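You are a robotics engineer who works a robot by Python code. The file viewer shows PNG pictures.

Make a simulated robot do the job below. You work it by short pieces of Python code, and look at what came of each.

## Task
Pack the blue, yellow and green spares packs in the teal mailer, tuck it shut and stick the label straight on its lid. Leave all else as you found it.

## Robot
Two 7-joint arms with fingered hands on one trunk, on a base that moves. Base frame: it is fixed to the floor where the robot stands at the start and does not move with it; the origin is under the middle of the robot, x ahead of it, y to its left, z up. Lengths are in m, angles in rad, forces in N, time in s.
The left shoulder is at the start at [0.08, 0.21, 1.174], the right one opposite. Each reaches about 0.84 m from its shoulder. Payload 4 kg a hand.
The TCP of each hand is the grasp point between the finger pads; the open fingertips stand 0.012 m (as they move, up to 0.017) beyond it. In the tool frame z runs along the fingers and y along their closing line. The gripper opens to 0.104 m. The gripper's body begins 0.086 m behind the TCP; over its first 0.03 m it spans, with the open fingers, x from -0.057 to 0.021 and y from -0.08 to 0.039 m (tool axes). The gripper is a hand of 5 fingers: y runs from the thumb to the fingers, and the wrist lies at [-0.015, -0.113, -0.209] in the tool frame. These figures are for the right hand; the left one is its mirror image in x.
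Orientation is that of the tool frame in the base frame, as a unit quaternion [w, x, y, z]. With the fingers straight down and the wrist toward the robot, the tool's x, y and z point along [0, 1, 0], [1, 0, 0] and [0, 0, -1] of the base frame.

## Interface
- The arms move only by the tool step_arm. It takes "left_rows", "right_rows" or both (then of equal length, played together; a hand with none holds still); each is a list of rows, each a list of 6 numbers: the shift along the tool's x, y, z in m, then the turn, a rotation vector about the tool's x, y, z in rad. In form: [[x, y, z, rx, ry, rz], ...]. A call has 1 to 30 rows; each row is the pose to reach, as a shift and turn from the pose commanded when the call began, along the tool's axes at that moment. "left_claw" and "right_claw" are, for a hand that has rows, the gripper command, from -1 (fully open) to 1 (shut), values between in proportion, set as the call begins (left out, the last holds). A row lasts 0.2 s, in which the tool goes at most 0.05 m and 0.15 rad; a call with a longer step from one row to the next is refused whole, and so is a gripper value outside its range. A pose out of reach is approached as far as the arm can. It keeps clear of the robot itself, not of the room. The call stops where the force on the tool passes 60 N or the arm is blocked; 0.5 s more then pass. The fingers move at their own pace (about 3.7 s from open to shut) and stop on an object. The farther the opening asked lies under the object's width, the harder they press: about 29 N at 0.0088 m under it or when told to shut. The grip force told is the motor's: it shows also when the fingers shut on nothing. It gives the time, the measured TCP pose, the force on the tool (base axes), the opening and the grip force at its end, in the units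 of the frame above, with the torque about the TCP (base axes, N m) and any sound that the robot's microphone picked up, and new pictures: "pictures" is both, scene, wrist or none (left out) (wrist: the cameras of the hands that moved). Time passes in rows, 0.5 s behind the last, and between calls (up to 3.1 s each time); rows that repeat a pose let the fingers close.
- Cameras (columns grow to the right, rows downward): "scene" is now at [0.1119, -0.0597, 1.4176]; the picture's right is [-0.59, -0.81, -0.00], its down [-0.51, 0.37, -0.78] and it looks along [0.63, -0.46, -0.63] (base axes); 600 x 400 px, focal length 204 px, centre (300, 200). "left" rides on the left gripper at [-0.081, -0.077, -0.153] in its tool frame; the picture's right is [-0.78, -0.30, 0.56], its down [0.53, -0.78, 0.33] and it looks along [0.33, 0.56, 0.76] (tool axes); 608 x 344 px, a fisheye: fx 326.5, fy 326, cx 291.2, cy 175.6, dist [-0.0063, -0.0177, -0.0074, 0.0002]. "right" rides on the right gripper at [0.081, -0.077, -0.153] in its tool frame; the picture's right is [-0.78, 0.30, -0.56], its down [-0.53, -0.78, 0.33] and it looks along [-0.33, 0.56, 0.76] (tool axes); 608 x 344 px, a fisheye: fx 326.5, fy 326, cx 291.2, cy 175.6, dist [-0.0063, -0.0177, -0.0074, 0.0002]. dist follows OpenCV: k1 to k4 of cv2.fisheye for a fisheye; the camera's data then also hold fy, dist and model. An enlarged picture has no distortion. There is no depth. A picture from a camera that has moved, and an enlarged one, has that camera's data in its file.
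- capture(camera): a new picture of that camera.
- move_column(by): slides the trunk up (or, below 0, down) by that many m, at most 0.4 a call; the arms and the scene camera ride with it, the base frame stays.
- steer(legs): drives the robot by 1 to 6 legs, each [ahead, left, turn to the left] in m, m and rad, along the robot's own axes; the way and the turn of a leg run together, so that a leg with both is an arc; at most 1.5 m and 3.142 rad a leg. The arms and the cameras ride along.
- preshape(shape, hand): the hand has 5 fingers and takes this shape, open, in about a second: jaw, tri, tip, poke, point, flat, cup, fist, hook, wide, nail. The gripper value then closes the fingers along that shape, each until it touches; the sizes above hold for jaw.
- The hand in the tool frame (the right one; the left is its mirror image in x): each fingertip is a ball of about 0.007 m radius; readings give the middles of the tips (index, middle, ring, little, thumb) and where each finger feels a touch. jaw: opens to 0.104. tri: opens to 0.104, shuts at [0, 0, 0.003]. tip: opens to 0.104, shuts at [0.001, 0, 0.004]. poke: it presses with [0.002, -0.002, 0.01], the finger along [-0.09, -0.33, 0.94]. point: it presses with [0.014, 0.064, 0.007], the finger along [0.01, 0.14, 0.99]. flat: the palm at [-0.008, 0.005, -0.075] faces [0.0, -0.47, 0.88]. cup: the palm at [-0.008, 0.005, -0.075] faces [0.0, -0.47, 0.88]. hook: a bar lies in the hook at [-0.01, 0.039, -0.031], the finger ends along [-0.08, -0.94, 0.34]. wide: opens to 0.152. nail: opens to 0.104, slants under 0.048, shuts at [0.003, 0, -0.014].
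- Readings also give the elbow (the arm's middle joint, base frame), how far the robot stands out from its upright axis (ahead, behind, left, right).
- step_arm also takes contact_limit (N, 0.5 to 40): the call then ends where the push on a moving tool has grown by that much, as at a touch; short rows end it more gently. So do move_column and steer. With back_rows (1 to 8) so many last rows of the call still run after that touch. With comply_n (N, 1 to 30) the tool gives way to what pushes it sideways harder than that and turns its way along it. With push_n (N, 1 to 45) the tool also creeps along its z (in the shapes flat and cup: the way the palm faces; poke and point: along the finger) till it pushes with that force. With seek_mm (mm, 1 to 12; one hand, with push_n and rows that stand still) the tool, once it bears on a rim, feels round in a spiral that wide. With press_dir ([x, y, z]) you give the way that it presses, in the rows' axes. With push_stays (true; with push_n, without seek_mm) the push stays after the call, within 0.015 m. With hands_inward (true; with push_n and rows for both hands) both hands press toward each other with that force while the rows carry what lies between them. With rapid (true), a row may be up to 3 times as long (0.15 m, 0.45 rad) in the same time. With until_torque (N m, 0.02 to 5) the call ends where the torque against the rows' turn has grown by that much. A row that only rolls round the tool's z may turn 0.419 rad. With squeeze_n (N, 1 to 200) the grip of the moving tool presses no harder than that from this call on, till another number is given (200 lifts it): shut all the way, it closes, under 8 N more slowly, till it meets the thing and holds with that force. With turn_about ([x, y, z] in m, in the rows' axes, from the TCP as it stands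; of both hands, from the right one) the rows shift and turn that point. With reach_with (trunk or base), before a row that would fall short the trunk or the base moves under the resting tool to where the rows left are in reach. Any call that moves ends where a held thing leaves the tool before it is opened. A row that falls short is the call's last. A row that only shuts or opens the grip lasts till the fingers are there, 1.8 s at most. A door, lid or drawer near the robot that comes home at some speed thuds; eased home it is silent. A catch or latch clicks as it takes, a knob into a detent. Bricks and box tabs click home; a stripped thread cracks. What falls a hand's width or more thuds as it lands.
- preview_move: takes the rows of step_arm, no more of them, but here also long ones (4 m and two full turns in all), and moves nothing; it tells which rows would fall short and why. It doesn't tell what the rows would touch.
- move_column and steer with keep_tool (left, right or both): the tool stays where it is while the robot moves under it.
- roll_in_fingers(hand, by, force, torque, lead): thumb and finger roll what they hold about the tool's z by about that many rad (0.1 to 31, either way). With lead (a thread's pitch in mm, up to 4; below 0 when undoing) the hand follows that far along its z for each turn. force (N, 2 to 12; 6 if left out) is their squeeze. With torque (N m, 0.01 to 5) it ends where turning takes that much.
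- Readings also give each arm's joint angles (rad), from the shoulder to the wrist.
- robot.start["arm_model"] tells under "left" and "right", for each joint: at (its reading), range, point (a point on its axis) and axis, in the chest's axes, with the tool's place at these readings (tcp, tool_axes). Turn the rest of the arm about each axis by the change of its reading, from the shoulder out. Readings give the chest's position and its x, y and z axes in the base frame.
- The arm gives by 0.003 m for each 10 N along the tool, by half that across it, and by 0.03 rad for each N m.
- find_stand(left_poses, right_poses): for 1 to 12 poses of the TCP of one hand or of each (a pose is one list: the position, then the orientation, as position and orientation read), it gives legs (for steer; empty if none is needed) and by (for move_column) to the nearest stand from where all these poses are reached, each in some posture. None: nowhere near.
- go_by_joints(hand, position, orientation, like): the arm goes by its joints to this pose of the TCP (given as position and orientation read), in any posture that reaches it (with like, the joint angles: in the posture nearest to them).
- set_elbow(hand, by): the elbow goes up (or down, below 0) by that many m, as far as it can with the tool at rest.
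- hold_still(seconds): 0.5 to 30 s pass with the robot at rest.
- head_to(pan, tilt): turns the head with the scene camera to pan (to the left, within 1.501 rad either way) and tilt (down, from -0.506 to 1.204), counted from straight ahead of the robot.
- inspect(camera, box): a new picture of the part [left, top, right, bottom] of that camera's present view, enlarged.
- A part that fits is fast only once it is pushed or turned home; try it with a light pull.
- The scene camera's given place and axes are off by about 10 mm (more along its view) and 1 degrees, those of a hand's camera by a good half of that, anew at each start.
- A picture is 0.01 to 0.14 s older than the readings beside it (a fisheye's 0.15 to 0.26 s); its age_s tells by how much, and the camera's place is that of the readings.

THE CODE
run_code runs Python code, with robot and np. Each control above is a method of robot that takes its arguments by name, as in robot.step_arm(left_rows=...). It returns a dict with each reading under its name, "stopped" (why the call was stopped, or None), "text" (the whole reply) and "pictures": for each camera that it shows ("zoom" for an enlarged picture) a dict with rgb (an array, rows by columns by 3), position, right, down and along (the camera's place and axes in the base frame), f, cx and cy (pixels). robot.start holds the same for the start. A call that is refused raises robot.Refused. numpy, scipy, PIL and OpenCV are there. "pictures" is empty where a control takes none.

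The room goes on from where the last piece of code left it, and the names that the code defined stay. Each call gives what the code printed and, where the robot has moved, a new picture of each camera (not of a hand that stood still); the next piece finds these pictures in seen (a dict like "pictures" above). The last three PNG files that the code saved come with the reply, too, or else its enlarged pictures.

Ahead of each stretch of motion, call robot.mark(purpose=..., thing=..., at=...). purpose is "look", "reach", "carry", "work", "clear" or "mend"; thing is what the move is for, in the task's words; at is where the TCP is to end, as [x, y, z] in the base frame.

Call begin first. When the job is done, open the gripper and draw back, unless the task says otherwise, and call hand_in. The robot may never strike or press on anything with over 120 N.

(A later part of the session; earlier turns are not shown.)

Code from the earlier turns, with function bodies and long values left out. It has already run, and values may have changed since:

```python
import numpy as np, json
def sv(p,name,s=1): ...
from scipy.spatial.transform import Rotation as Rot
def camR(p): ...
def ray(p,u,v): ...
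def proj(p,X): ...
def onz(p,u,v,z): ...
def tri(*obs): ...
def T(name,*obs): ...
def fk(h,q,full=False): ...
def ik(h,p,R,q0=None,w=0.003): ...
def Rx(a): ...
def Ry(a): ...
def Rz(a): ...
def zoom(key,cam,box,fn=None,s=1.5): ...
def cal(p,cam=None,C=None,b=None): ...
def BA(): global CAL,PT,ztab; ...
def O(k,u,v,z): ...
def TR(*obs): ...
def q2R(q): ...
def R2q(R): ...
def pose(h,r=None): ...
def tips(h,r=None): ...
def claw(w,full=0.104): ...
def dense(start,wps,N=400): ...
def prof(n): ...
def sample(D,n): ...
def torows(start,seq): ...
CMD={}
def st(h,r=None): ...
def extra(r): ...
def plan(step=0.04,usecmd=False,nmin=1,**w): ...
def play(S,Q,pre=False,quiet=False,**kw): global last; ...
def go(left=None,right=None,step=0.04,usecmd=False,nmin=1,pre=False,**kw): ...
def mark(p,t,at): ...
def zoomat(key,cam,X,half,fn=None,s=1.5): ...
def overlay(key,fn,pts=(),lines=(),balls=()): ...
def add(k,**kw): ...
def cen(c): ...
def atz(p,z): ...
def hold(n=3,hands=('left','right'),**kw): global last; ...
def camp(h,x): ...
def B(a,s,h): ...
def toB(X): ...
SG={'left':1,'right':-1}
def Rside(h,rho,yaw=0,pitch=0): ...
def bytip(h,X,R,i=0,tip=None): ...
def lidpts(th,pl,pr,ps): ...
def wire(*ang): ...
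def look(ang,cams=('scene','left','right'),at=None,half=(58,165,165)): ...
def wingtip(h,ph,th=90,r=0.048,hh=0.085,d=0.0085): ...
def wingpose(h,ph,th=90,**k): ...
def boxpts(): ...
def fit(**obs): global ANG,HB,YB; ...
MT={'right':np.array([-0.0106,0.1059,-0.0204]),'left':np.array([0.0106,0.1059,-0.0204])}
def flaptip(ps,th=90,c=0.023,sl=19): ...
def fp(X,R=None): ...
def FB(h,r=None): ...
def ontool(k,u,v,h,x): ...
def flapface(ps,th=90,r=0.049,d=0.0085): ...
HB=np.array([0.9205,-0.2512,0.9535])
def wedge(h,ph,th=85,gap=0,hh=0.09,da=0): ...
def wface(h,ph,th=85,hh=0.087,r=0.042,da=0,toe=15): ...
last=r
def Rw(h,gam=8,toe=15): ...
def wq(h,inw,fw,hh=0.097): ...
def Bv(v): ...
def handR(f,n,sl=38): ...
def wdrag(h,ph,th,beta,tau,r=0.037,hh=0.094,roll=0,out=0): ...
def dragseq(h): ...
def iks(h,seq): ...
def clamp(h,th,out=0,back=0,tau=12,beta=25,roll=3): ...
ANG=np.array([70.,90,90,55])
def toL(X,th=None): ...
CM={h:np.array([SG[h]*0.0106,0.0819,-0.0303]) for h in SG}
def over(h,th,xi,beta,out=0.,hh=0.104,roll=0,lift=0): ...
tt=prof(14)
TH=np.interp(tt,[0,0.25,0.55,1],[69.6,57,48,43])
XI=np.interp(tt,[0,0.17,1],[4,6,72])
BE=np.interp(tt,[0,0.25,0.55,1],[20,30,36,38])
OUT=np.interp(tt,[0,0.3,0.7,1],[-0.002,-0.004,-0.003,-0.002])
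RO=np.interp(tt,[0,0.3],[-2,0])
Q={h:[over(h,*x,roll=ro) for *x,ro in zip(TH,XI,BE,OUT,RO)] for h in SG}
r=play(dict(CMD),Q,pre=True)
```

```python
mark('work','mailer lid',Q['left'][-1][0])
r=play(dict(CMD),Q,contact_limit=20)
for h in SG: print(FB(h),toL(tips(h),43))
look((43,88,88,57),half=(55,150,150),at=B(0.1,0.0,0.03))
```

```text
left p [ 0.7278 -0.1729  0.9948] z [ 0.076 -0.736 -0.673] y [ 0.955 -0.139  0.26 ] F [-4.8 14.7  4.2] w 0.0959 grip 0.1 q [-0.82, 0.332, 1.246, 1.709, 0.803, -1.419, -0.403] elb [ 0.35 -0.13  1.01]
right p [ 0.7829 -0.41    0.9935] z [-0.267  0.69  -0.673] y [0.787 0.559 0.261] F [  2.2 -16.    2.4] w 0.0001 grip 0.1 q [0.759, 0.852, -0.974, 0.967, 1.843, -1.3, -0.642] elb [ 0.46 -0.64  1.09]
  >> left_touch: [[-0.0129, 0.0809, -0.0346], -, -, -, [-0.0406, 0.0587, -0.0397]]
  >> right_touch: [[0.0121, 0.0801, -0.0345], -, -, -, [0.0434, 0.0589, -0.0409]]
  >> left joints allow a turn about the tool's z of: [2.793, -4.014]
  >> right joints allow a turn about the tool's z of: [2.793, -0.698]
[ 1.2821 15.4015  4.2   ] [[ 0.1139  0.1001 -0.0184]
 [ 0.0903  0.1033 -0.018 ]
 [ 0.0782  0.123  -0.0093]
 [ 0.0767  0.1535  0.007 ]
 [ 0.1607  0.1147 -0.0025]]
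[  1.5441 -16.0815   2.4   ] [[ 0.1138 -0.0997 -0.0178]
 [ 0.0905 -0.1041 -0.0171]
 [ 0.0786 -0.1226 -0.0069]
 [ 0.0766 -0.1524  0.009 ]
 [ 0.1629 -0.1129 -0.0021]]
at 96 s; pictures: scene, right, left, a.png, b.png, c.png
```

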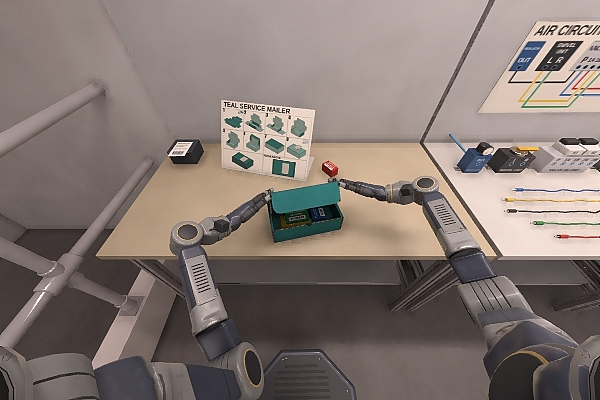

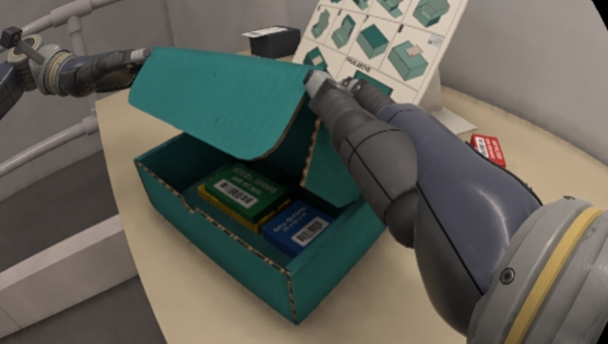

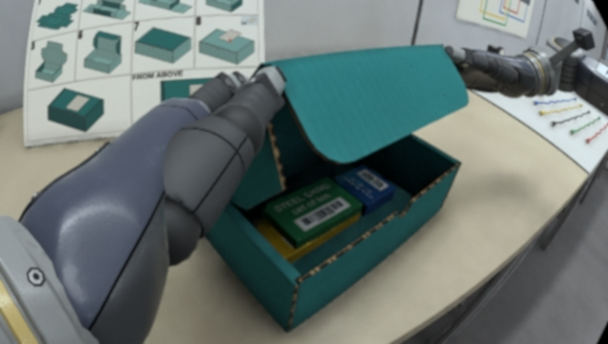

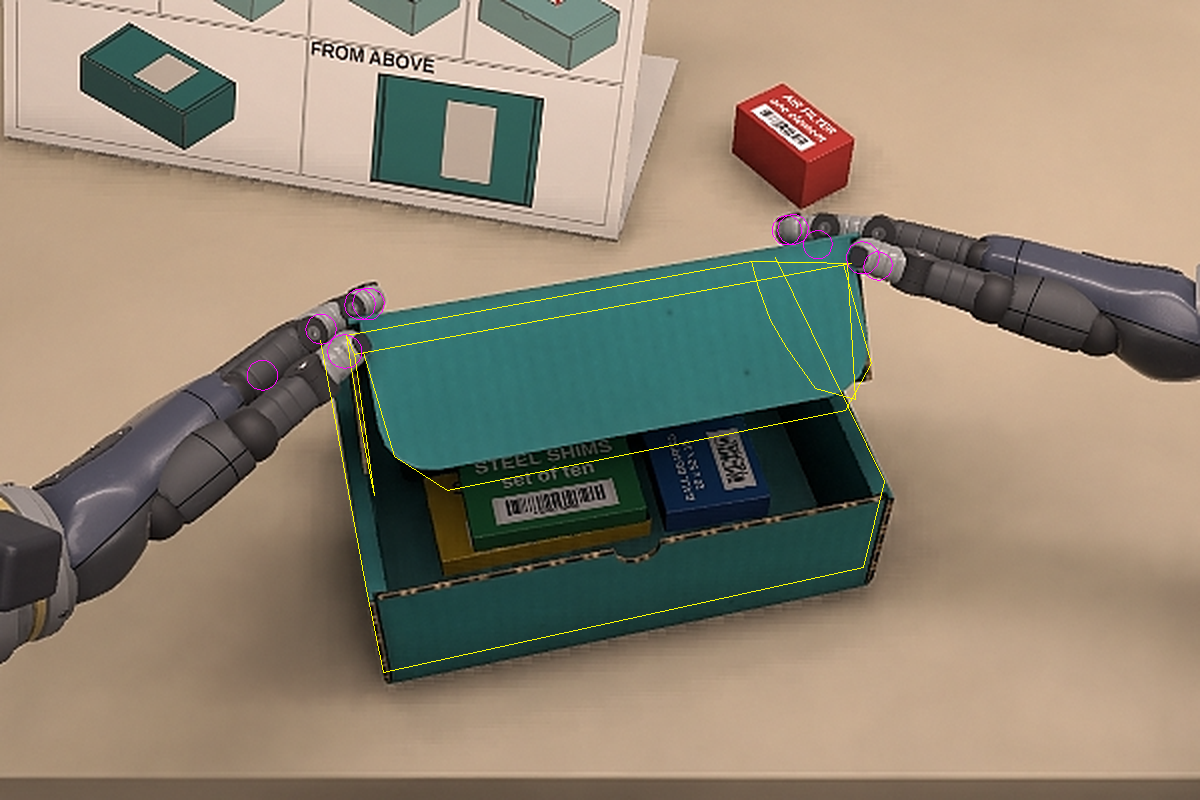

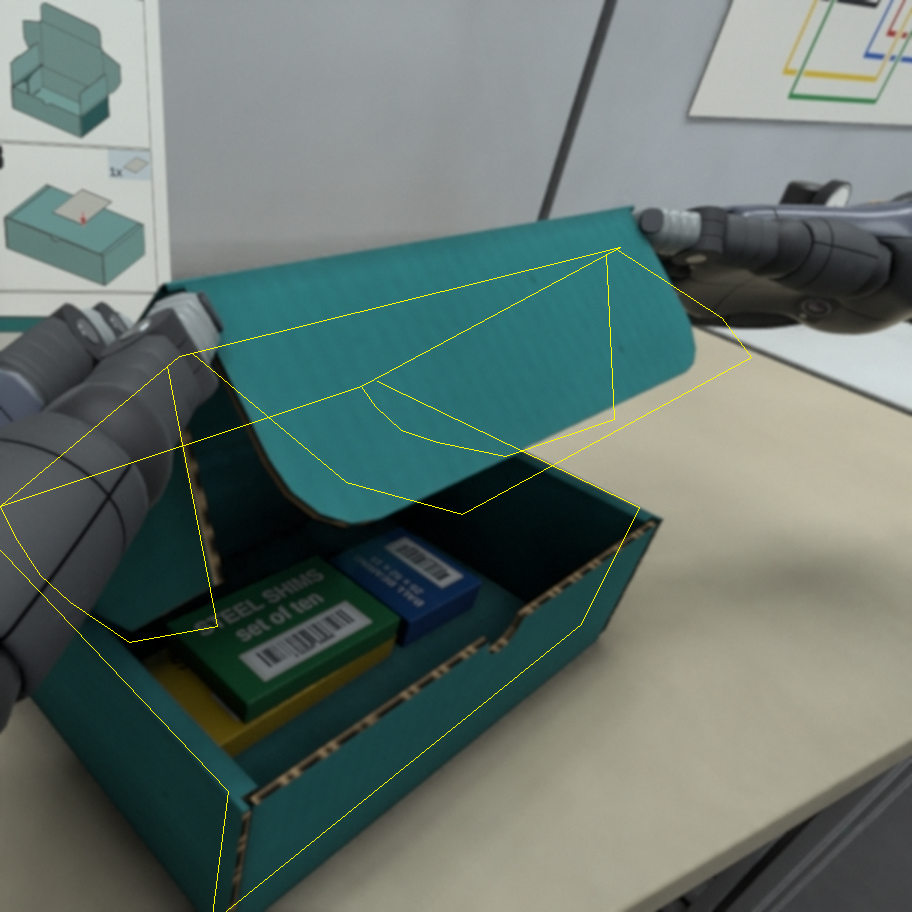

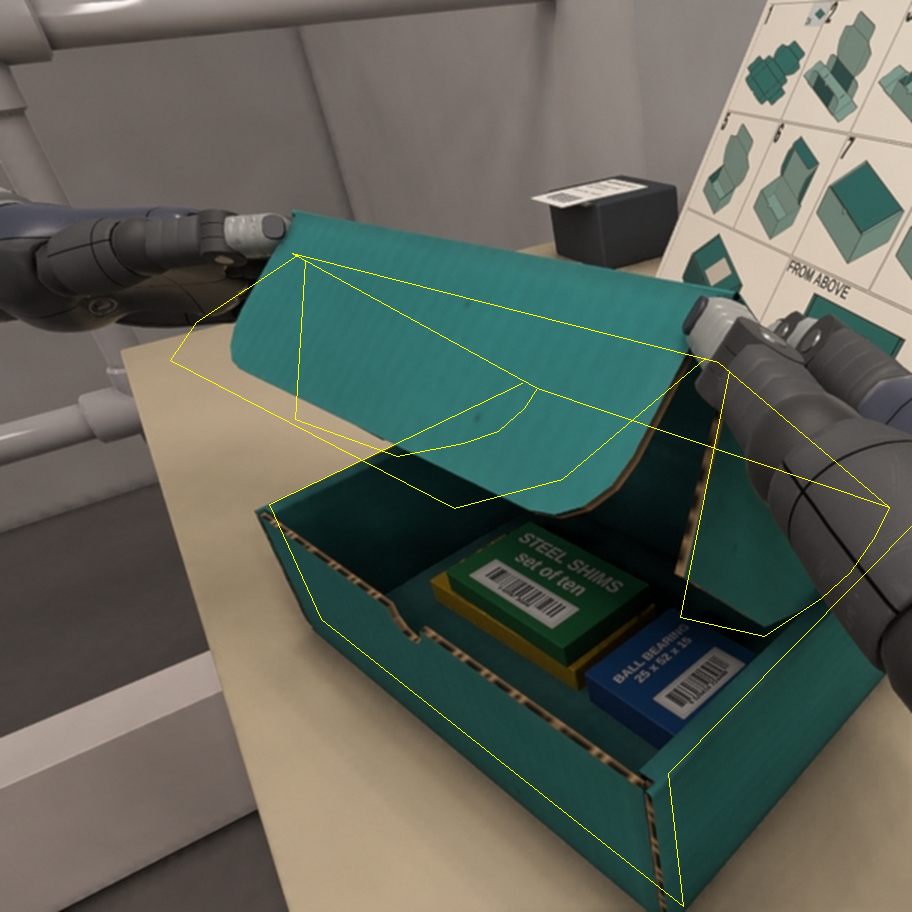

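```python
ANG=np.array([51.,88,88,72])
fit(vS=dict(FRt=(894,494),FRb=(874,584),FLt=(370,597),FLb=(388,684),edge=(640,432),notch=(637,558),cR=(857,238)),vL=dict(cL=(166,288),cR=(633,208),FRt=(661,520),FLt=(243,812),FRb=(604,634),wL1=(218,584),edge=(520,447)),vR=dict(cL=(293,212),cR=(738,292),FLt=(257,511),FRt=(651,793),FLb=(314,631),wR1=(679,576),edge=(400,447)))
def touches(h):
    p,R=pose(h); return [None if t is None else p+R@np.array(t) for t in last.get(h+'_touch',[None]*5)]
for h in SG: print(toL(tips(h)),[None if t is None else toL(t) for t in touches(h)])
zoomat('ab2','scene',[1.17,-0.24,0.92],34,'a.png',2)
```

```text
vS FRt 1.8; vS FRb 1.0; vS FLt 2.0; vS FLb 0.3; vS edge 0.1; vS notch 2.2; vS cR 1.8; vL cL 0.5; vL cR 2.5; vL FRt 1.3; vL FLt 1.8; vL FRb 1.3; vL wL1 0.6; vL edge 0.4; vR cL 2.6; vR cR 3.1; vR FLt 0.6; vR FRt 2.1; vR FLb 2.3; vR wR1 1.7; vR edge 0.5; 
HB [ 0.8993 -0.2607  0.9535] yaw 12.53 ANG [50.3 84.8 86.2 78. ]
[[ 0.1108  0.1024 -0.0092]
 [ 0.0873  0.1058 -0.0117]
 [ 0.0744  0.1255 -0.0045]
 [ 0.0711  0.1559  0.0119]
 [ 0.1552  0.1163  0.0127]] [array([[ 0.1225,  0.113 , -0.0004]]), None, None, None, array([[0.1554, 0.1082, 0.0129]])]
[[ 0.1088 -0.0974 -0.0108]
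 [ 0.0856 -0.1016 -0.0131]
 [ 0.0723 -0.1201 -0.0047]
 [ 0.068  -0.15    0.0105]
 [ 0.1554 -0.1113  0.0109]] [array([[ 0.1199, -0.1088, -0.0003]]), None, None, None, array([[ 0.156 , -0.1036,  0.0113]])]
at 96 s; pictures: a.png
```

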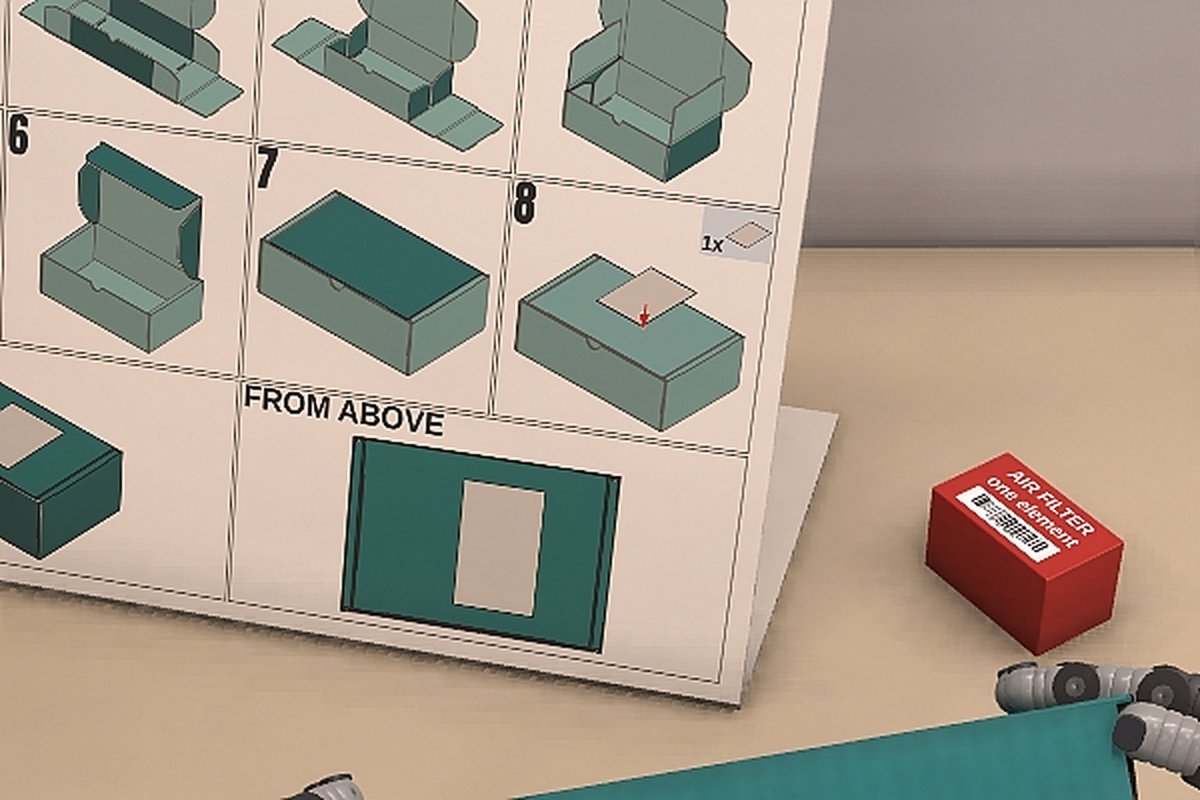

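```python
HB=HB+Bv([0,0.0015,0])
def onlid(h,th,s=0.05,hh=0.10,lift=0,xi=110,beta=22):
    t=np.radians(th); e=Bv([np.cos(t),0,np.sin(t)]); n=Bv([np.sin(t),0,-np.cos(t)])
    return bytip(h,HB+hh*e+Bv([0,SG[h]*s,0])-(0.0085+lift)*n,over(h,th,xi,beta)[1],tip=MT[h])
Rt=Rside('right',0,20,10)
def onflap(th,ps,r=0.041,d=0.008,s=-0.02): return bytip('right',flapface(ps,th,r=r,d=d)+Bv([0,s,0]),Rt,tip=MT['right'])
for h in SG: print(toL(CMD[h][0]+CMD[h][1]@CM[h]),toL(pose(h)[0]+pose(h)[1]@CM[h]))
A={h:over(h,43,82,27,out=0.002,hh=0.102) for h in SG}
QA={h:sample(dense(CMD[h],[A[h]]),4) for h in SG}
QL=sample(dense(A['left'],[onlid('left',43,0.085,0.093,0.009,92,25),onlid('left',43,0.055,0.1,0.007,106),onlid('left',42)]),7)
QR=sample(dense(A['right'],[onlid('right',43,0.095,0.11,0.025,95,35),bytip('right',B(0.13,-0.05,0.13),Rside('right',10,30,10),tip=MT['right']),onflap(41,58,d=0.016)]),13)
Q={'left':QA['left']+QL+[QL[-1]]*(len(QR)-1),'right':QA['right']+[A['right']]*6+QR}
for h in SG:
    rows=np.array([[0]*6]+torows(CMD[h],Q[h])); print(h,np.linalg.norm(np.diff(rows[:,:3],axis=0),axis=1).max(), np.linalg.norm(np.diff(rows[:,3:],axis=0),axis=1).max())
    ft=np.array(last[h+'_fingertips'])
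    for p,R in (Q[h][:11] if h=='left' else Q[h][9:]): print(toL(p+ft@R.T,43)[[0,1,3,4]].round(3).tolist())
Q2={'left':[onlid('left',t) for t in (40,35,20,0)],'right':[onflap(40,80),onflap(35,112),onflap(20,106),onflap(20,106,d=0.03)]}
print([np.linalg.norm(camp('left',a)-camp('right',b)).round(2) for a,b in zip(Q['left']+Q2['left'],Q['right']+Q2['right'])])
r=play(dict(CMD),{h:Q[h]+Q2[h] for h in SG},pre=True)
```

```text
[[0.0987 0.1105 0.0079]] [[0.1012 0.1218 0.0036]]
[[ 0.0967 -0.1091  0.0055]] [[ 0.0988 -0.1195  0.0026]]
left 0.009528280782589754 0.09622247922676282
[[0.108, 0.089, -0.016], [0.084, 0.092, -0.016], [0.069, 0.143, 0.005], [0.154, 0.106, -0.002]]
[[0.11, 0.09, -0.013], [0.086, 0.091, -0.014], [0.068, 0.143, 0.004], [0.155, 0.111, 0.001]]
[[0.113, 0.092, -0.01], [0.089, 0.091, -0.01], [0.067, 0.142, 0.004], [0.156, 0.117, 0.003]]
[[0.115, 0.092, -0.008], [0.091, 0.091, -0.009], [0.067, 0.142, 0.004], [0.157, 0.119, 0.004]]
[[0.115, 0.092, -0.011], [0.091, 0.09, -0.011], [0.067, 0.142, -0.001], [0.157, 0.119, 0.001]]
[[0.116, 0.09, -0.014], [0.092, 0.088, -0.015], [0.067, 0.139, -0.008], [0.157, 0.119, -0.004]]
[[0.118, 0.082, -0.017], [0.094, 0.08, -0.017], [0.068, 0.131, -0.015], [0.159, 0.113, -0.01]]
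[[0.121, 0.071, -0.018], [0.097, 0.068, -0.018], [0.07, 0.119, -0.021], [0.161, 0.102, -0.014]]
[[0.123, 0.059, -0.016], [0.1, 0.056, -0.016], [0.071, 0.106, -0.023], [0.163, 0.092, -0.015]]
[[0.124, 0.054, -0.01], [0.1, 0.051, -0.009], [0.072, 0.1, -0.02], [0.164, 0.087, -0.011]]
[[0.124, 0.052, -0.005], [0.1, 0.049, -0.005], [0.072, 0.098, -0.018], [0.164, 0.085, -0.007]]
right 0.030406819955783995 0.1685439497927905
[[0.114, -0.092, -0.01], [0.091, -0.092, -0.01], [0.067, -0.142, 0.004], [0.159, -0.118, 0.003]]
[[0.121, -0.094, -0.018], [0.097, -0.094, -0.019], [0.075, -0.145, -0.007], [0.167, -0.118, -0.007]]
[[0.132, -0.094, -0.032], [0.108, -0.096, -0.033], [0.09, -0.15, -0.027], [0.18, -0.116, -0.023]]
[[0.131, -0.096, -0.038], [0.108, -0.101, -0.039], [0.096, -0.156, -0.034], [0.181, -0.112, -0.029]]
[[0.129, -0.094, -0.045], [0.107, -0.103, -0.046], [0.103, -0.158, -0.036], [0.181, -0.102, -0.034]]
[[0.13, -0.085, -0.049], [0.109, -0.097, -0.049], [0.113, -0.152, -0.034], [0.182, -0.085, -0.038]]
[[0.133, -0.072, -0.05], [0.115, -0.086, -0.049], [0.126, -0.138, -0.03], [0.184, -0.063, -0.038]]
[[0.14, -0.056, -0.048], [0.123, -0.073, -0.046], [0.142, -0.121, -0.022], [0.189, -0.039, -0.037]]
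[[0.15, -0.042, -0.043], [0.136, -0.061, -0.039], [0.161, -0.104, -0.012], [0.196, -0.017, -0.033]]
[[0.163, -0.031, -0.034], [0.152, -0.052, -0.029], [0.182, -0.088, 0.002], [0.205, 0.001, -0.026]]
[[0.18, -0.027, -0.022], [0.171, -0.048, -0.016], [0.206, -0.077, 0.019], [0.216, 0.011, -0.017]]
[[0.193, -0.019, -0.006], [0.187, -0.041, 0.0], [0.224, -0.067, 0.033], [0.226, 0.022, 0.0]]
[[0.193, -0.004, 0.018], [0.187, -0.026, 0.022], [0.226, -0.056, 0.051], [0.226, 0.037, 0.028]]
[[0.193, 0.003, 0.03], [0.188, -0.02, 0.032], [0.227, -0.051, 0.059], [0.226, 0.043, 0.041]]
[np.float64(0.43), np.float64(0.46), np.float64(0.49), np.float64(0.5), np.float64(0.5), np.float64(0.5), np.float64(0.5), np.float64(0.49), np.float64(0.48), np.float64(0.48), np.float64(0.47), np.float64(0.46), np.float64(0.44), np.float64(0.41), np.float64(0.37), np.float64(0.33), np.float64(0.28), np.float64(0.24), np.float64(0.2), np.float64(0.18), np.float64(0.17), np.float64(0.18), np.float64(0.18), np.float64(0.18), np.float64(0.16), np.float64(0.13), np.float64(0.13)]
27 rows; every row is in reach
left fingertips at the last pose, as now bent (base frame): [[0.614, -0.517, 0.963], [0.637, -0.523, 0.962], [0.657, -0.51, 0.967], [0.674, -0.48, 0.973], [0.581, -0.477, 0.964]]
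right fingertips at the last pose, as now bent (base frame): [[0.551, -0.553, 0.972], [0.549, -0.576, 0.966], [0.529, -0.591, 0.967], [0.497, -0.598, 0.974], [0.527, -0.509, 0.988]]
at 96 s; pictures: scene
```

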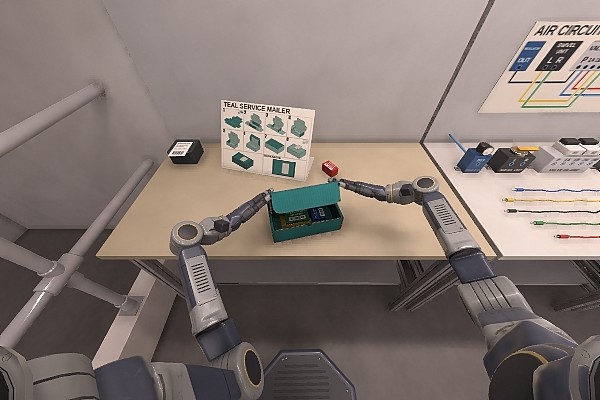

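```python
QL=sample(dense(A['left'],[onlid('left',43,0.088,0.093,0.011,94,25),onlid('left',43,0.055,0.1,0.008,110),onlid('left',42,xi=115)]),7)
Q={'left':QA['left']+QL,'right':QA['right']+[A['right']]*7}
mark('work','mailer lid',QL[-1][0])
r=play(dict(CMD),Q)
for h in SG: print(FB(h),toL(tips(h),42), (pose(h)[0]-CMD[h][0]))
look((42,86,86,58),half=(55,150,150),at=B(0.1,0.0,0.03))
```

```text
left p [ 0.7438 -0.1498  1.0172] z [-0.415 -0.286 -0.864] y [ 0.581 -0.814 -0.01 ] F [-0.7  0.2  1. ] w 0.0959 grip 0.0 q [-0.12, 0.82, 0.466, 1.161, 0.506, -2.018, -0.759] elb [ 0.51 -0.09  1.08]
right p [ 0.7826 -0.4287  0.9871] z [-0.411  0.58  -0.704] y [0.592 0.757 0.277] F [-1.1 -1.   0.9] w 0.0961 grip 0.0 q [0.572, 1.021, -0.934, 0.581, 1.925, -1.573, -0.958] elb [ 0.51 -0.62  1.13]
  >> left_touch: [[-0.0135, 0.095, -0.0188], -, -, -, -]
  >> right_touch: [-, -, -, -, [0.0427, 0.0621, -0.0421]]
  >> left joints allow a turn about the tool's z of: [0.873, -2.793]
  >> right joints allow a turn about the tool's z of: [2.793, -0.175]
[0.6803 0.3836 1.    ] [[ 0.126   0.0524 -0.0082]
 [ 0.1012  0.0495 -0.0082]
 [ 0.0837  0.0657 -0.0144]
 [ 0.0727  0.0972 -0.0241]
 [ 0.1688  0.084  -0.0146]] [-0.0002  0.0002  0.0015]
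[ 1.2869 -0.7442  0.9   ] [[ 0.1159 -0.0921 -0.009 ]
 [ 0.0914 -0.0934 -0.0128]
 [ 0.0756 -0.1108 -0.0079]
 [ 0.0676 -0.1426  0.0021]
 [ 0.16   -0.1187 -0.0004]] [ 0.0002 -0.001   0.0009]
at 99 s; pictures: scene, right, left, a.png, b.png, c.png
```

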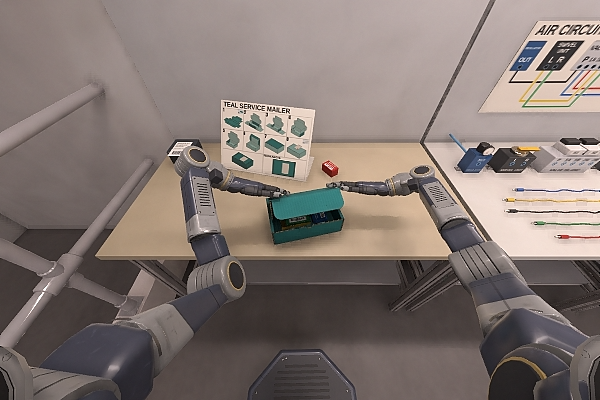

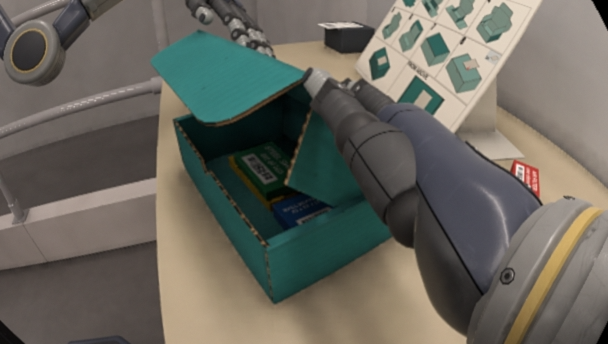

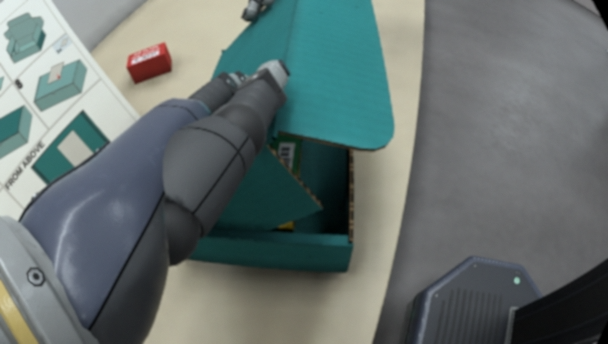

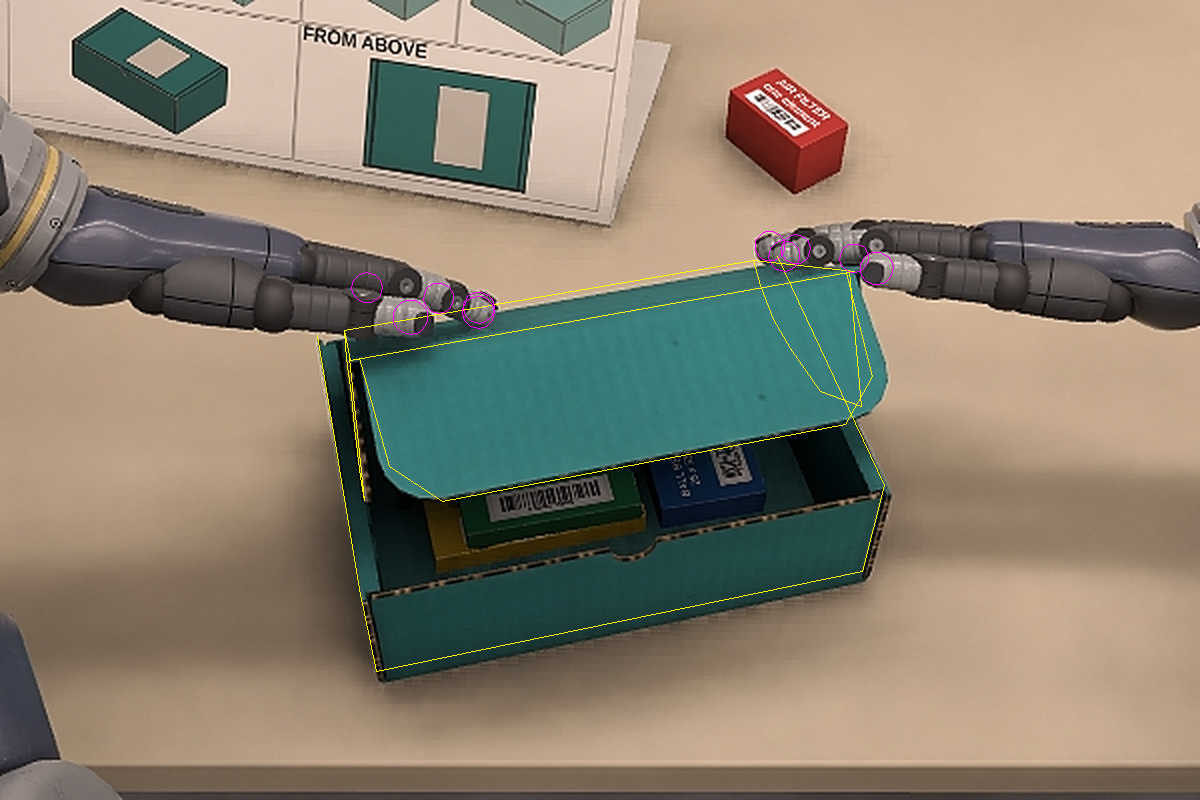

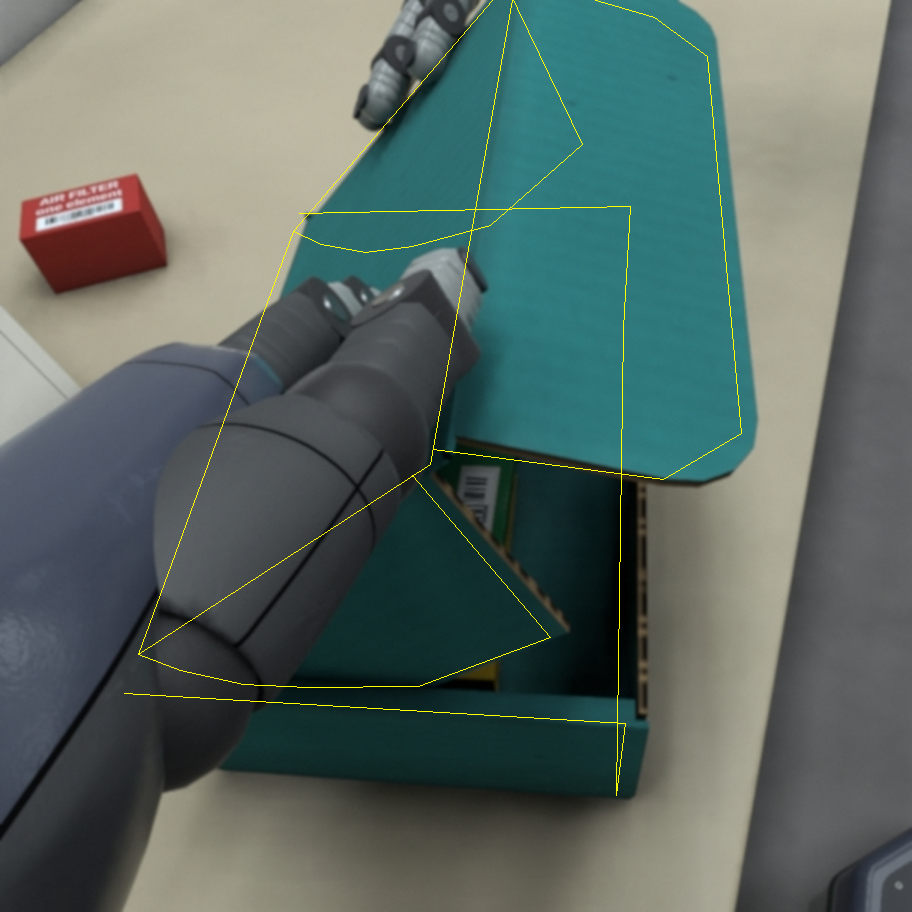

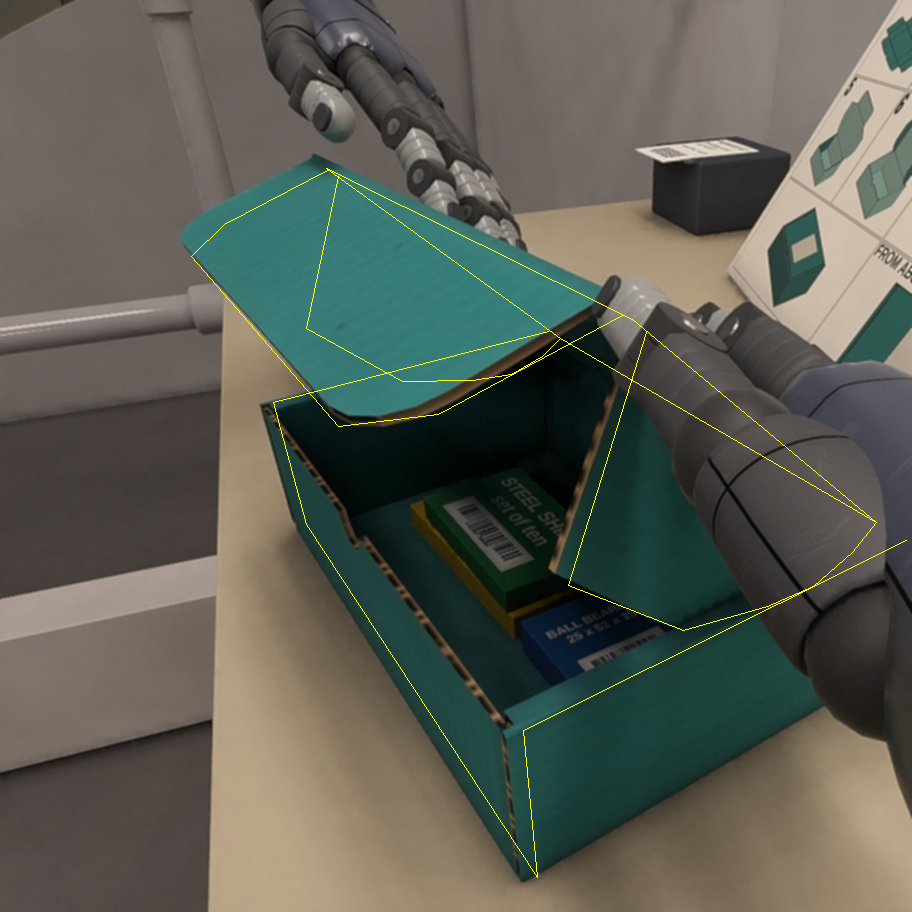

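```python
ANG=np.array([44.,86,86,60])
fit(vS=dict(FRt=(891,492),FRb=(870,580),FLt=(367,596),FLb=(384,682),edge=(640,461),notch=(633,557)),vL=dict(FLt=(649,724),FLb=(634,798),wL1=(570,631),edge=(735,220)),vR=dict(cL=(316,156),FLt=(262,405),FRt=(506,730),FRb=(521,882),wR1=(553,570),edge=(250,320)))
for h in SG: print(toL(tips(h)))
hl=toL(tips('left'))[1][0]; sl_=toL(tips('left'))[1][1]
WR=[onlid('right',43,0.098,0.11,0.025,95,35),bytip('right',B(0.13,-0.05,0.128),Rside('right',10,30,10),tip=MT['right']),onflap(39,58,d=0.014)]
QR=sample(dense(CMD['right'],WR),16)
QL=[onlid('left',t,sl_,hl,xi=115,beta=b) for t,b in zip(np.interp(range(16),[0,4,15],[ANG[0]-1,39,39]),np.interp(range(16),[0,10,15],[22,30,30]))]
seq=[(39,62),(39,74),(38.5,86),(38,97),(37,106),(35.5,111),(35,112)]
QR+=[onflap(t,p) for t,p in seq]; QL+=[onlid('left',t,sl_,hl,xi=115,beta=30) for t,p in seq]
Q={'left':QL,'right':QR}
r=play(dict(CMD),Q,pre=True)
if 'every row is in reach' in r['text']:
    mark('work','tuck flap of the mailer lid',QR[-1][0])
    r=play(dict(CMD),Q)
    for h in SG: print(FB(h),toL(tips(h),35))
    look((35,86,86,112),half=(50,140,150),at=B(0.13,0.0,0.02))
```

```text
vS FRt 1.0; vS FRb 1.2; vS FLt 2.9; vS FLb 2.0; vS edge 0.4; vS notch 2.7; vL FLt 0.4; vL FLb 1.0; vL wL1 0.5; vL edge 0.1; vR cL 1.3; vR FLt 1.0; vR FRt 2.8; vR FRb 1.8; vR wR1 0.4; vR edge 0.3; 
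HB [ 0.8931 -0.2604  0.9535] yaw 12.82 ANG [44.3 85.1 88.2 59.5]
[[ 0.1218  0.0527 -0.0076]
 [ 0.097   0.0497 -0.0085]
 [ 0.0797  0.0657 -0.0154]
 [ 0.0691  0.0972 -0.0256]
 [ 0.1647  0.0844 -0.0123]]
[[ 0.1122 -0.0919 -0.0082]
 [ 0.0879 -0.0933 -0.013 ]
 [ 0.0721 -0.1108 -0.0087]
 [ 0.0637 -0.1425  0.0011]
 [ 0.156  -0.1183  0.0022]]
23 rows; every row is in reach
left fingertips at the last pose, as now bent (base frame): [[0.634, -0.523, 1.029], [0.655, -0.527, 1.016], [0.675, -0.511, 1.013], [0.691, -0.482, 1.018], [0.603, -0.491, 1.059]]
right fingertips at the last pose, as now bent (base frame): [[0.579, -0.557, 1.006], [0.576, -0.582, 1.002], [0.558, -0.597, 1.004], [0.525, -0.604, 1.01], [0.555, -0.513, 1.024]]
left p [ 0.7266 -0.1602  1.0028] z [-0.246 -0.213 -0.946] y [ 0.663 -0.748 -0.004] F [ 1.2 -0.8  1.2] w 0.0959 grip 0.1 q [-0.188, 0.625, 0.391, 1.475, 0.504, -1.888, -0.682] elb [ 0.46 -0.09  1.04]
right p [ 0.66   -0.2861  0.9669] z [ 0.181  0.037 -0.983] y [ 0.975 -0.138  0.175] F [-1.7 -2.2  1.3] w 0.0961 grip 0.1 q [0.447, 0.813, -1.705, 1.944, -0.014, -1.679, 1.532] elb [ 0.5  -0.59  1.09]
  >> left_touch: [[-0.0119, 0.0947, -0.0199], -, -, -, -]
  >> right_touch: [-, [-0.008, 0.112, -0.0162], -, -, -]
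  >> left joints allow a turn about the tool's z of: [1.571, -2.094]
  >> right joints allow a turn about the tool's z of: [0.524, -1.396]
[-0.9981 -1.0411  1.2   ] [[ 0.1221  0.0499 -0.0084]
 [ 0.098   0.0496 -0.0094]
 [ 0.0833  0.067  -0.0157]
 [ 0.077   0.0995 -0.0259]
 [ 0.1692  0.0738 -0.0117]]
[ 2.1172 -1.7993  1.3   ] [[ 0.1504  0.0038  0.038 ]
 [ 0.1463 -0.0206  0.0449]
 [ 0.1588 -0.0368  0.053 ]
 [ 0.1891 -0.0506  0.0612]
 [ 0.1846  0.044   0.0413]]
at 104 s; pictures: scene, right, left, a.png, b.png, c.png
```

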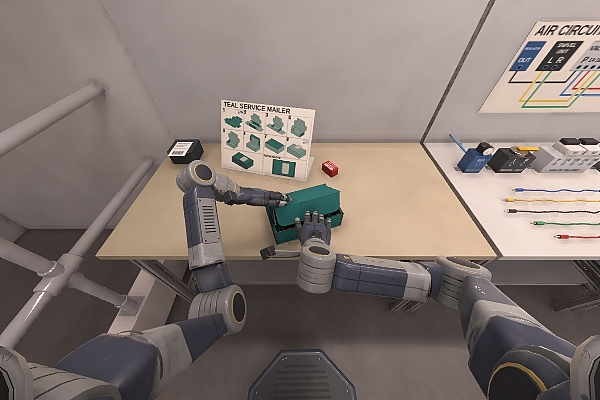

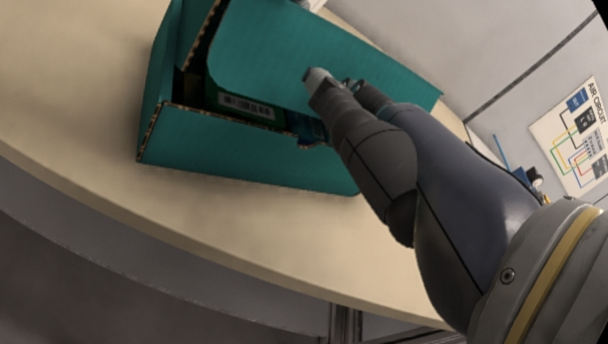

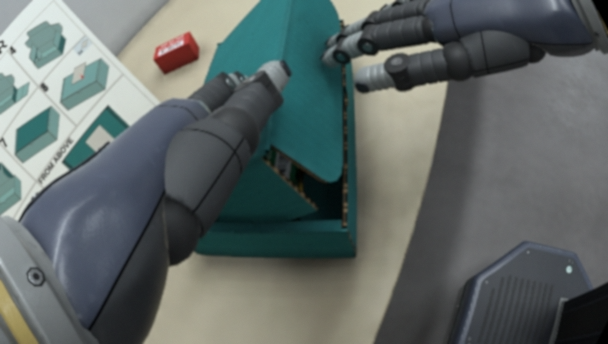

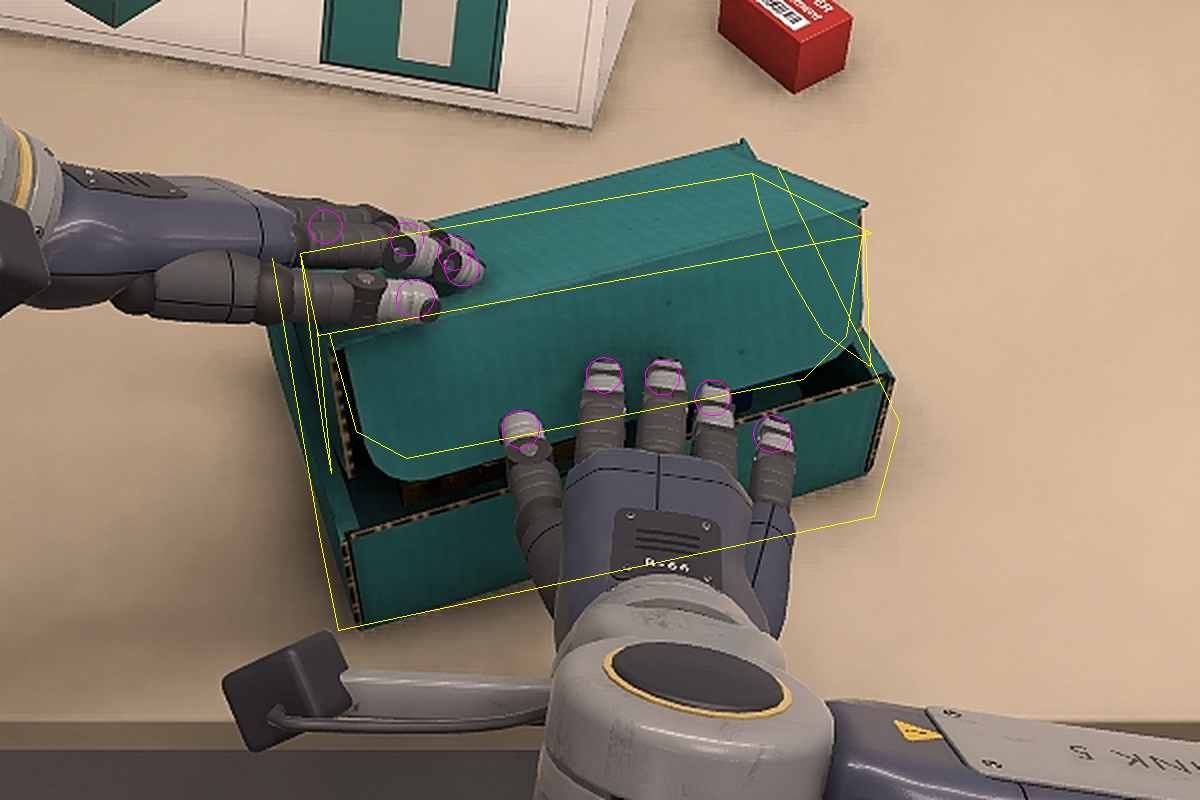

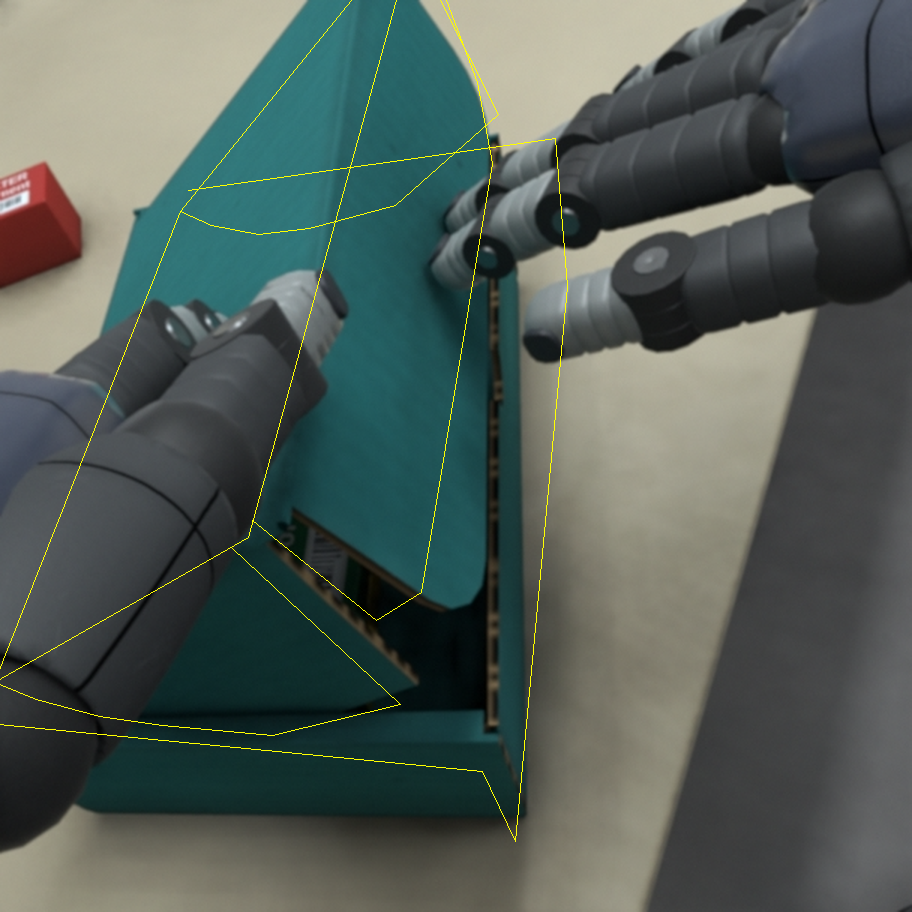

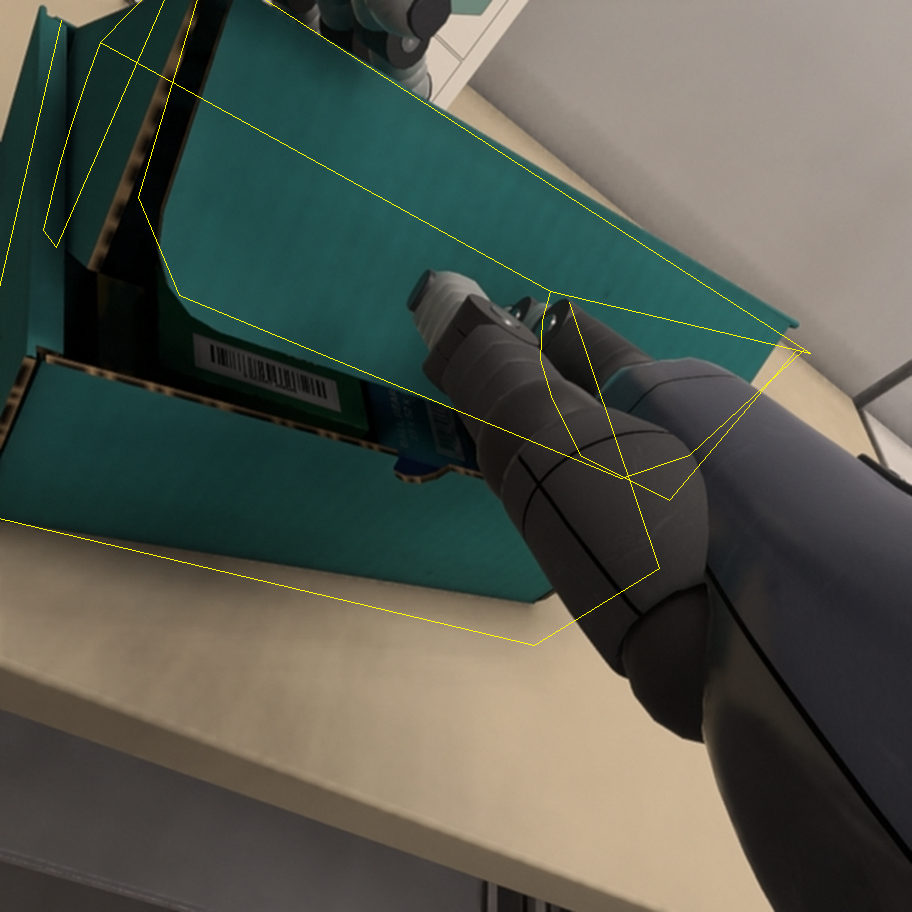

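```python
ANG=np.array([35.,86,86,102])
fit(vS=dict(FRt=(895,376),FRb=(872,472),FLt=(339,536),FLb=(359,629),edge=(450,474),cR=(864,205),BRb=(742,230)) if False else dict(FRt=(895,376),FRb=(872,472),FLt=(339,536),FLb=(359,629),edge=(450,474),cR=(864,205),wL1=(349,477)),vL=dict(FLt=(499,741),FLb=(524,814),wL1=(417,684),edge=(486,450),FRt=(498,134)),vR=dict(cR=(796,323),FLt=(22,356),FRb=(535,603),wL1=(92,268),edge=(300,360)))
for h in SG: print(toL(tips(h)),toB(tips(h)))
print(toB(lidpts(*ANG)['fL2']))
```

```text
vS FRt 1.0; vS FRb 0.8; vS FLt 2.1; vS FLb 0.4; vS edge 0.2; vS cR 2.0; vS wL1 0.9; vL FLt 1.7; vL FLb 0.6; vL wL1 1.5; vL edge 0.4; vL FRt 0.4; vR cR 1.7; vR FLt 0.4; vR FRb 0.9; vR wL1 2.1; vR edge 1.5; 
HB [ 0.901  -0.2508  0.9535] yaw 18.5 ANG [34.1 86.4 86.  96.6]
[[ 0.1262  0.0525 -0.0075]
 [ 0.1022  0.0501 -0.0081]
 [ 0.086   0.0659 -0.015 ]
 [ 0.077   0.0972 -0.0269]
 [ 0.1712  0.0799 -0.013 ]] [[0.1003 0.0525 0.0769]
 [0.0802 0.0501 0.064 ]
 [0.0629 0.0659 0.0606]
 [0.0487 0.0972 0.0654]
 [0.1345 0.0799 0.1066]]
[[ 0.1589  0.0115  0.0408]
 [ 0.1568 -0.0126  0.0492]
 [ 0.1708 -0.0273  0.058 ]
 [ 0.2022 -0.0381  0.0663]
 [ 0.1897  0.0546  0.0413]] [[ 0.1545  0.0115  0.0552]
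 [ 0.1575 -0.0126  0.0471]
 [ 0.1739 -0.0273  0.0477]
 [ 0.2047 -0.0381  0.0583]
 [ 0.1803  0.0546  0.0721]]
[0.159  0.085  0.0247]
at 104 s; pictures: none, as the robot has not moved
```

```python
def lidrot(P,dth):
    ax=Bv([0,1,0]); Rr=Rot.from_rotvec(ax*np.radians(dth)).as_matrix(); return (HB+Rr@(P[0]-HB),Rr@P[1])
L0=CMD['left']; thL=ANG[0]
print(toB(lidrot(L0,-5)[0]+lidrot(L0,-5)[1]@MT['left']),toB(L0[0]+L0[1]@MT['left']))
seq=[(34.1,96,0.0495,-0.005),(34,95,0.049,0.009),(34,95,0.048,0.022),(34,97,0.047,0.031),(33.5,102,0.046,0.034),(33,107,0.045,0.034),(32.3,111,0.044,0.034),(32,112,0.0435,0.034)]
Q={'right':[onflap(t,p,r=r_,s=s_) for t,p,r_,s_ in seq],'left':[lidrot(L0,t-thL) for t,*_ in seq]}
print(min(np.linalg.norm(camp('left',a)-camp('right',b)) for a,b in zip(Q['left'],Q['right'])))
r=play(dict(CMD),Q,pre=True)
if 'every row is in reach' in r['text']:
    mark('work','tuck flap of the mailer lid',Q['right'][-1][0])
    r=play(dict(CMD),Q)
    for h in SG: print(FB(h),toL(tips(h),32))
    look((32,86,86,111),half=(50,140,150),at=B(0.13,0.0,0.02))
```

```text
[0.085  0.0502 0.0554] [0.0799 0.0502 0.0626]
0.1130804142607885
8 rows; every row is in reach
left fingertips at the last pose, as now bent (base frame): [[0.632, -0.523, 1.025], [0.654, -0.526, 1.013], [0.672, -0.511, 1.011], [0.688, -0.482, 1.016], [0.599, -0.492, 1.054]]
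right fingertips at the last pose, as now bent (base frame): [[0.591, -0.512, 0.997], [0.587, -0.537, 0.989], [0.569, -0.549, 0.989], [0.538, -0.558, 1.0], [0.568, -0.467, 1.014]]
right p [ 0.6514 -0.2385  0.9582] z [ 0.176  0.036 -0.984] y [ 0.975 -0.142  0.169] F [-4.4 -2.1 -0.3] w 0.0961 grip 0.1 q [0.218, 0.792, -1.613, 1.826, -0.028, -1.726, 1.593] elb [ 0.51 -0.54  1.08]
left p [ 0.7254 -0.1595  0.9981] z [-0.213 -0.207 -0.955] y [ 0.665 -0.747  0.013] F [1.8 0.9 2.4] w 0.0002 grip 0.0 q [-0.197, 0.595, 0.389, 1.508, 0.508, -1.861, -0.7] elb [ 0.45 -0.09  1.04]
  >> left_touch: [[-0.0125, 0.0937, -0.0188], -, -, -, -]
  >> right_touch: [[0.0157, 0.1027, -0.0236], [-0.0074, 0.1126, -0.0156], -, -, -]
  >> left joints allow a turn about the tool's z of: [1.745, -1.745]
  >> right joints allow a turn about the tool's z of: [0.524, -1.571]
[-1.9864  0.2537  2.4   ] [[ 0.1256  0.0541 -0.0054]
 [ 0.1018  0.0513 -0.009 ]
 [ 0.0855  0.0671 -0.0158]
 [ 0.0764  0.0985 -0.0276]
 [ 0.1707  0.0811 -0.0139]]
[ 4.8701 -0.5767 -0.3   ] [[0.149  0.0597 0.0394]
 [0.147  0.0346 0.0447]
 [0.1621 0.0203 0.0559]
 [0.1939 0.0095 0.063 ]
 [0.1801 0.1021 0.0382]]
at 106 s; pictures: scene, right, left, a.png, b.png, c.png
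```

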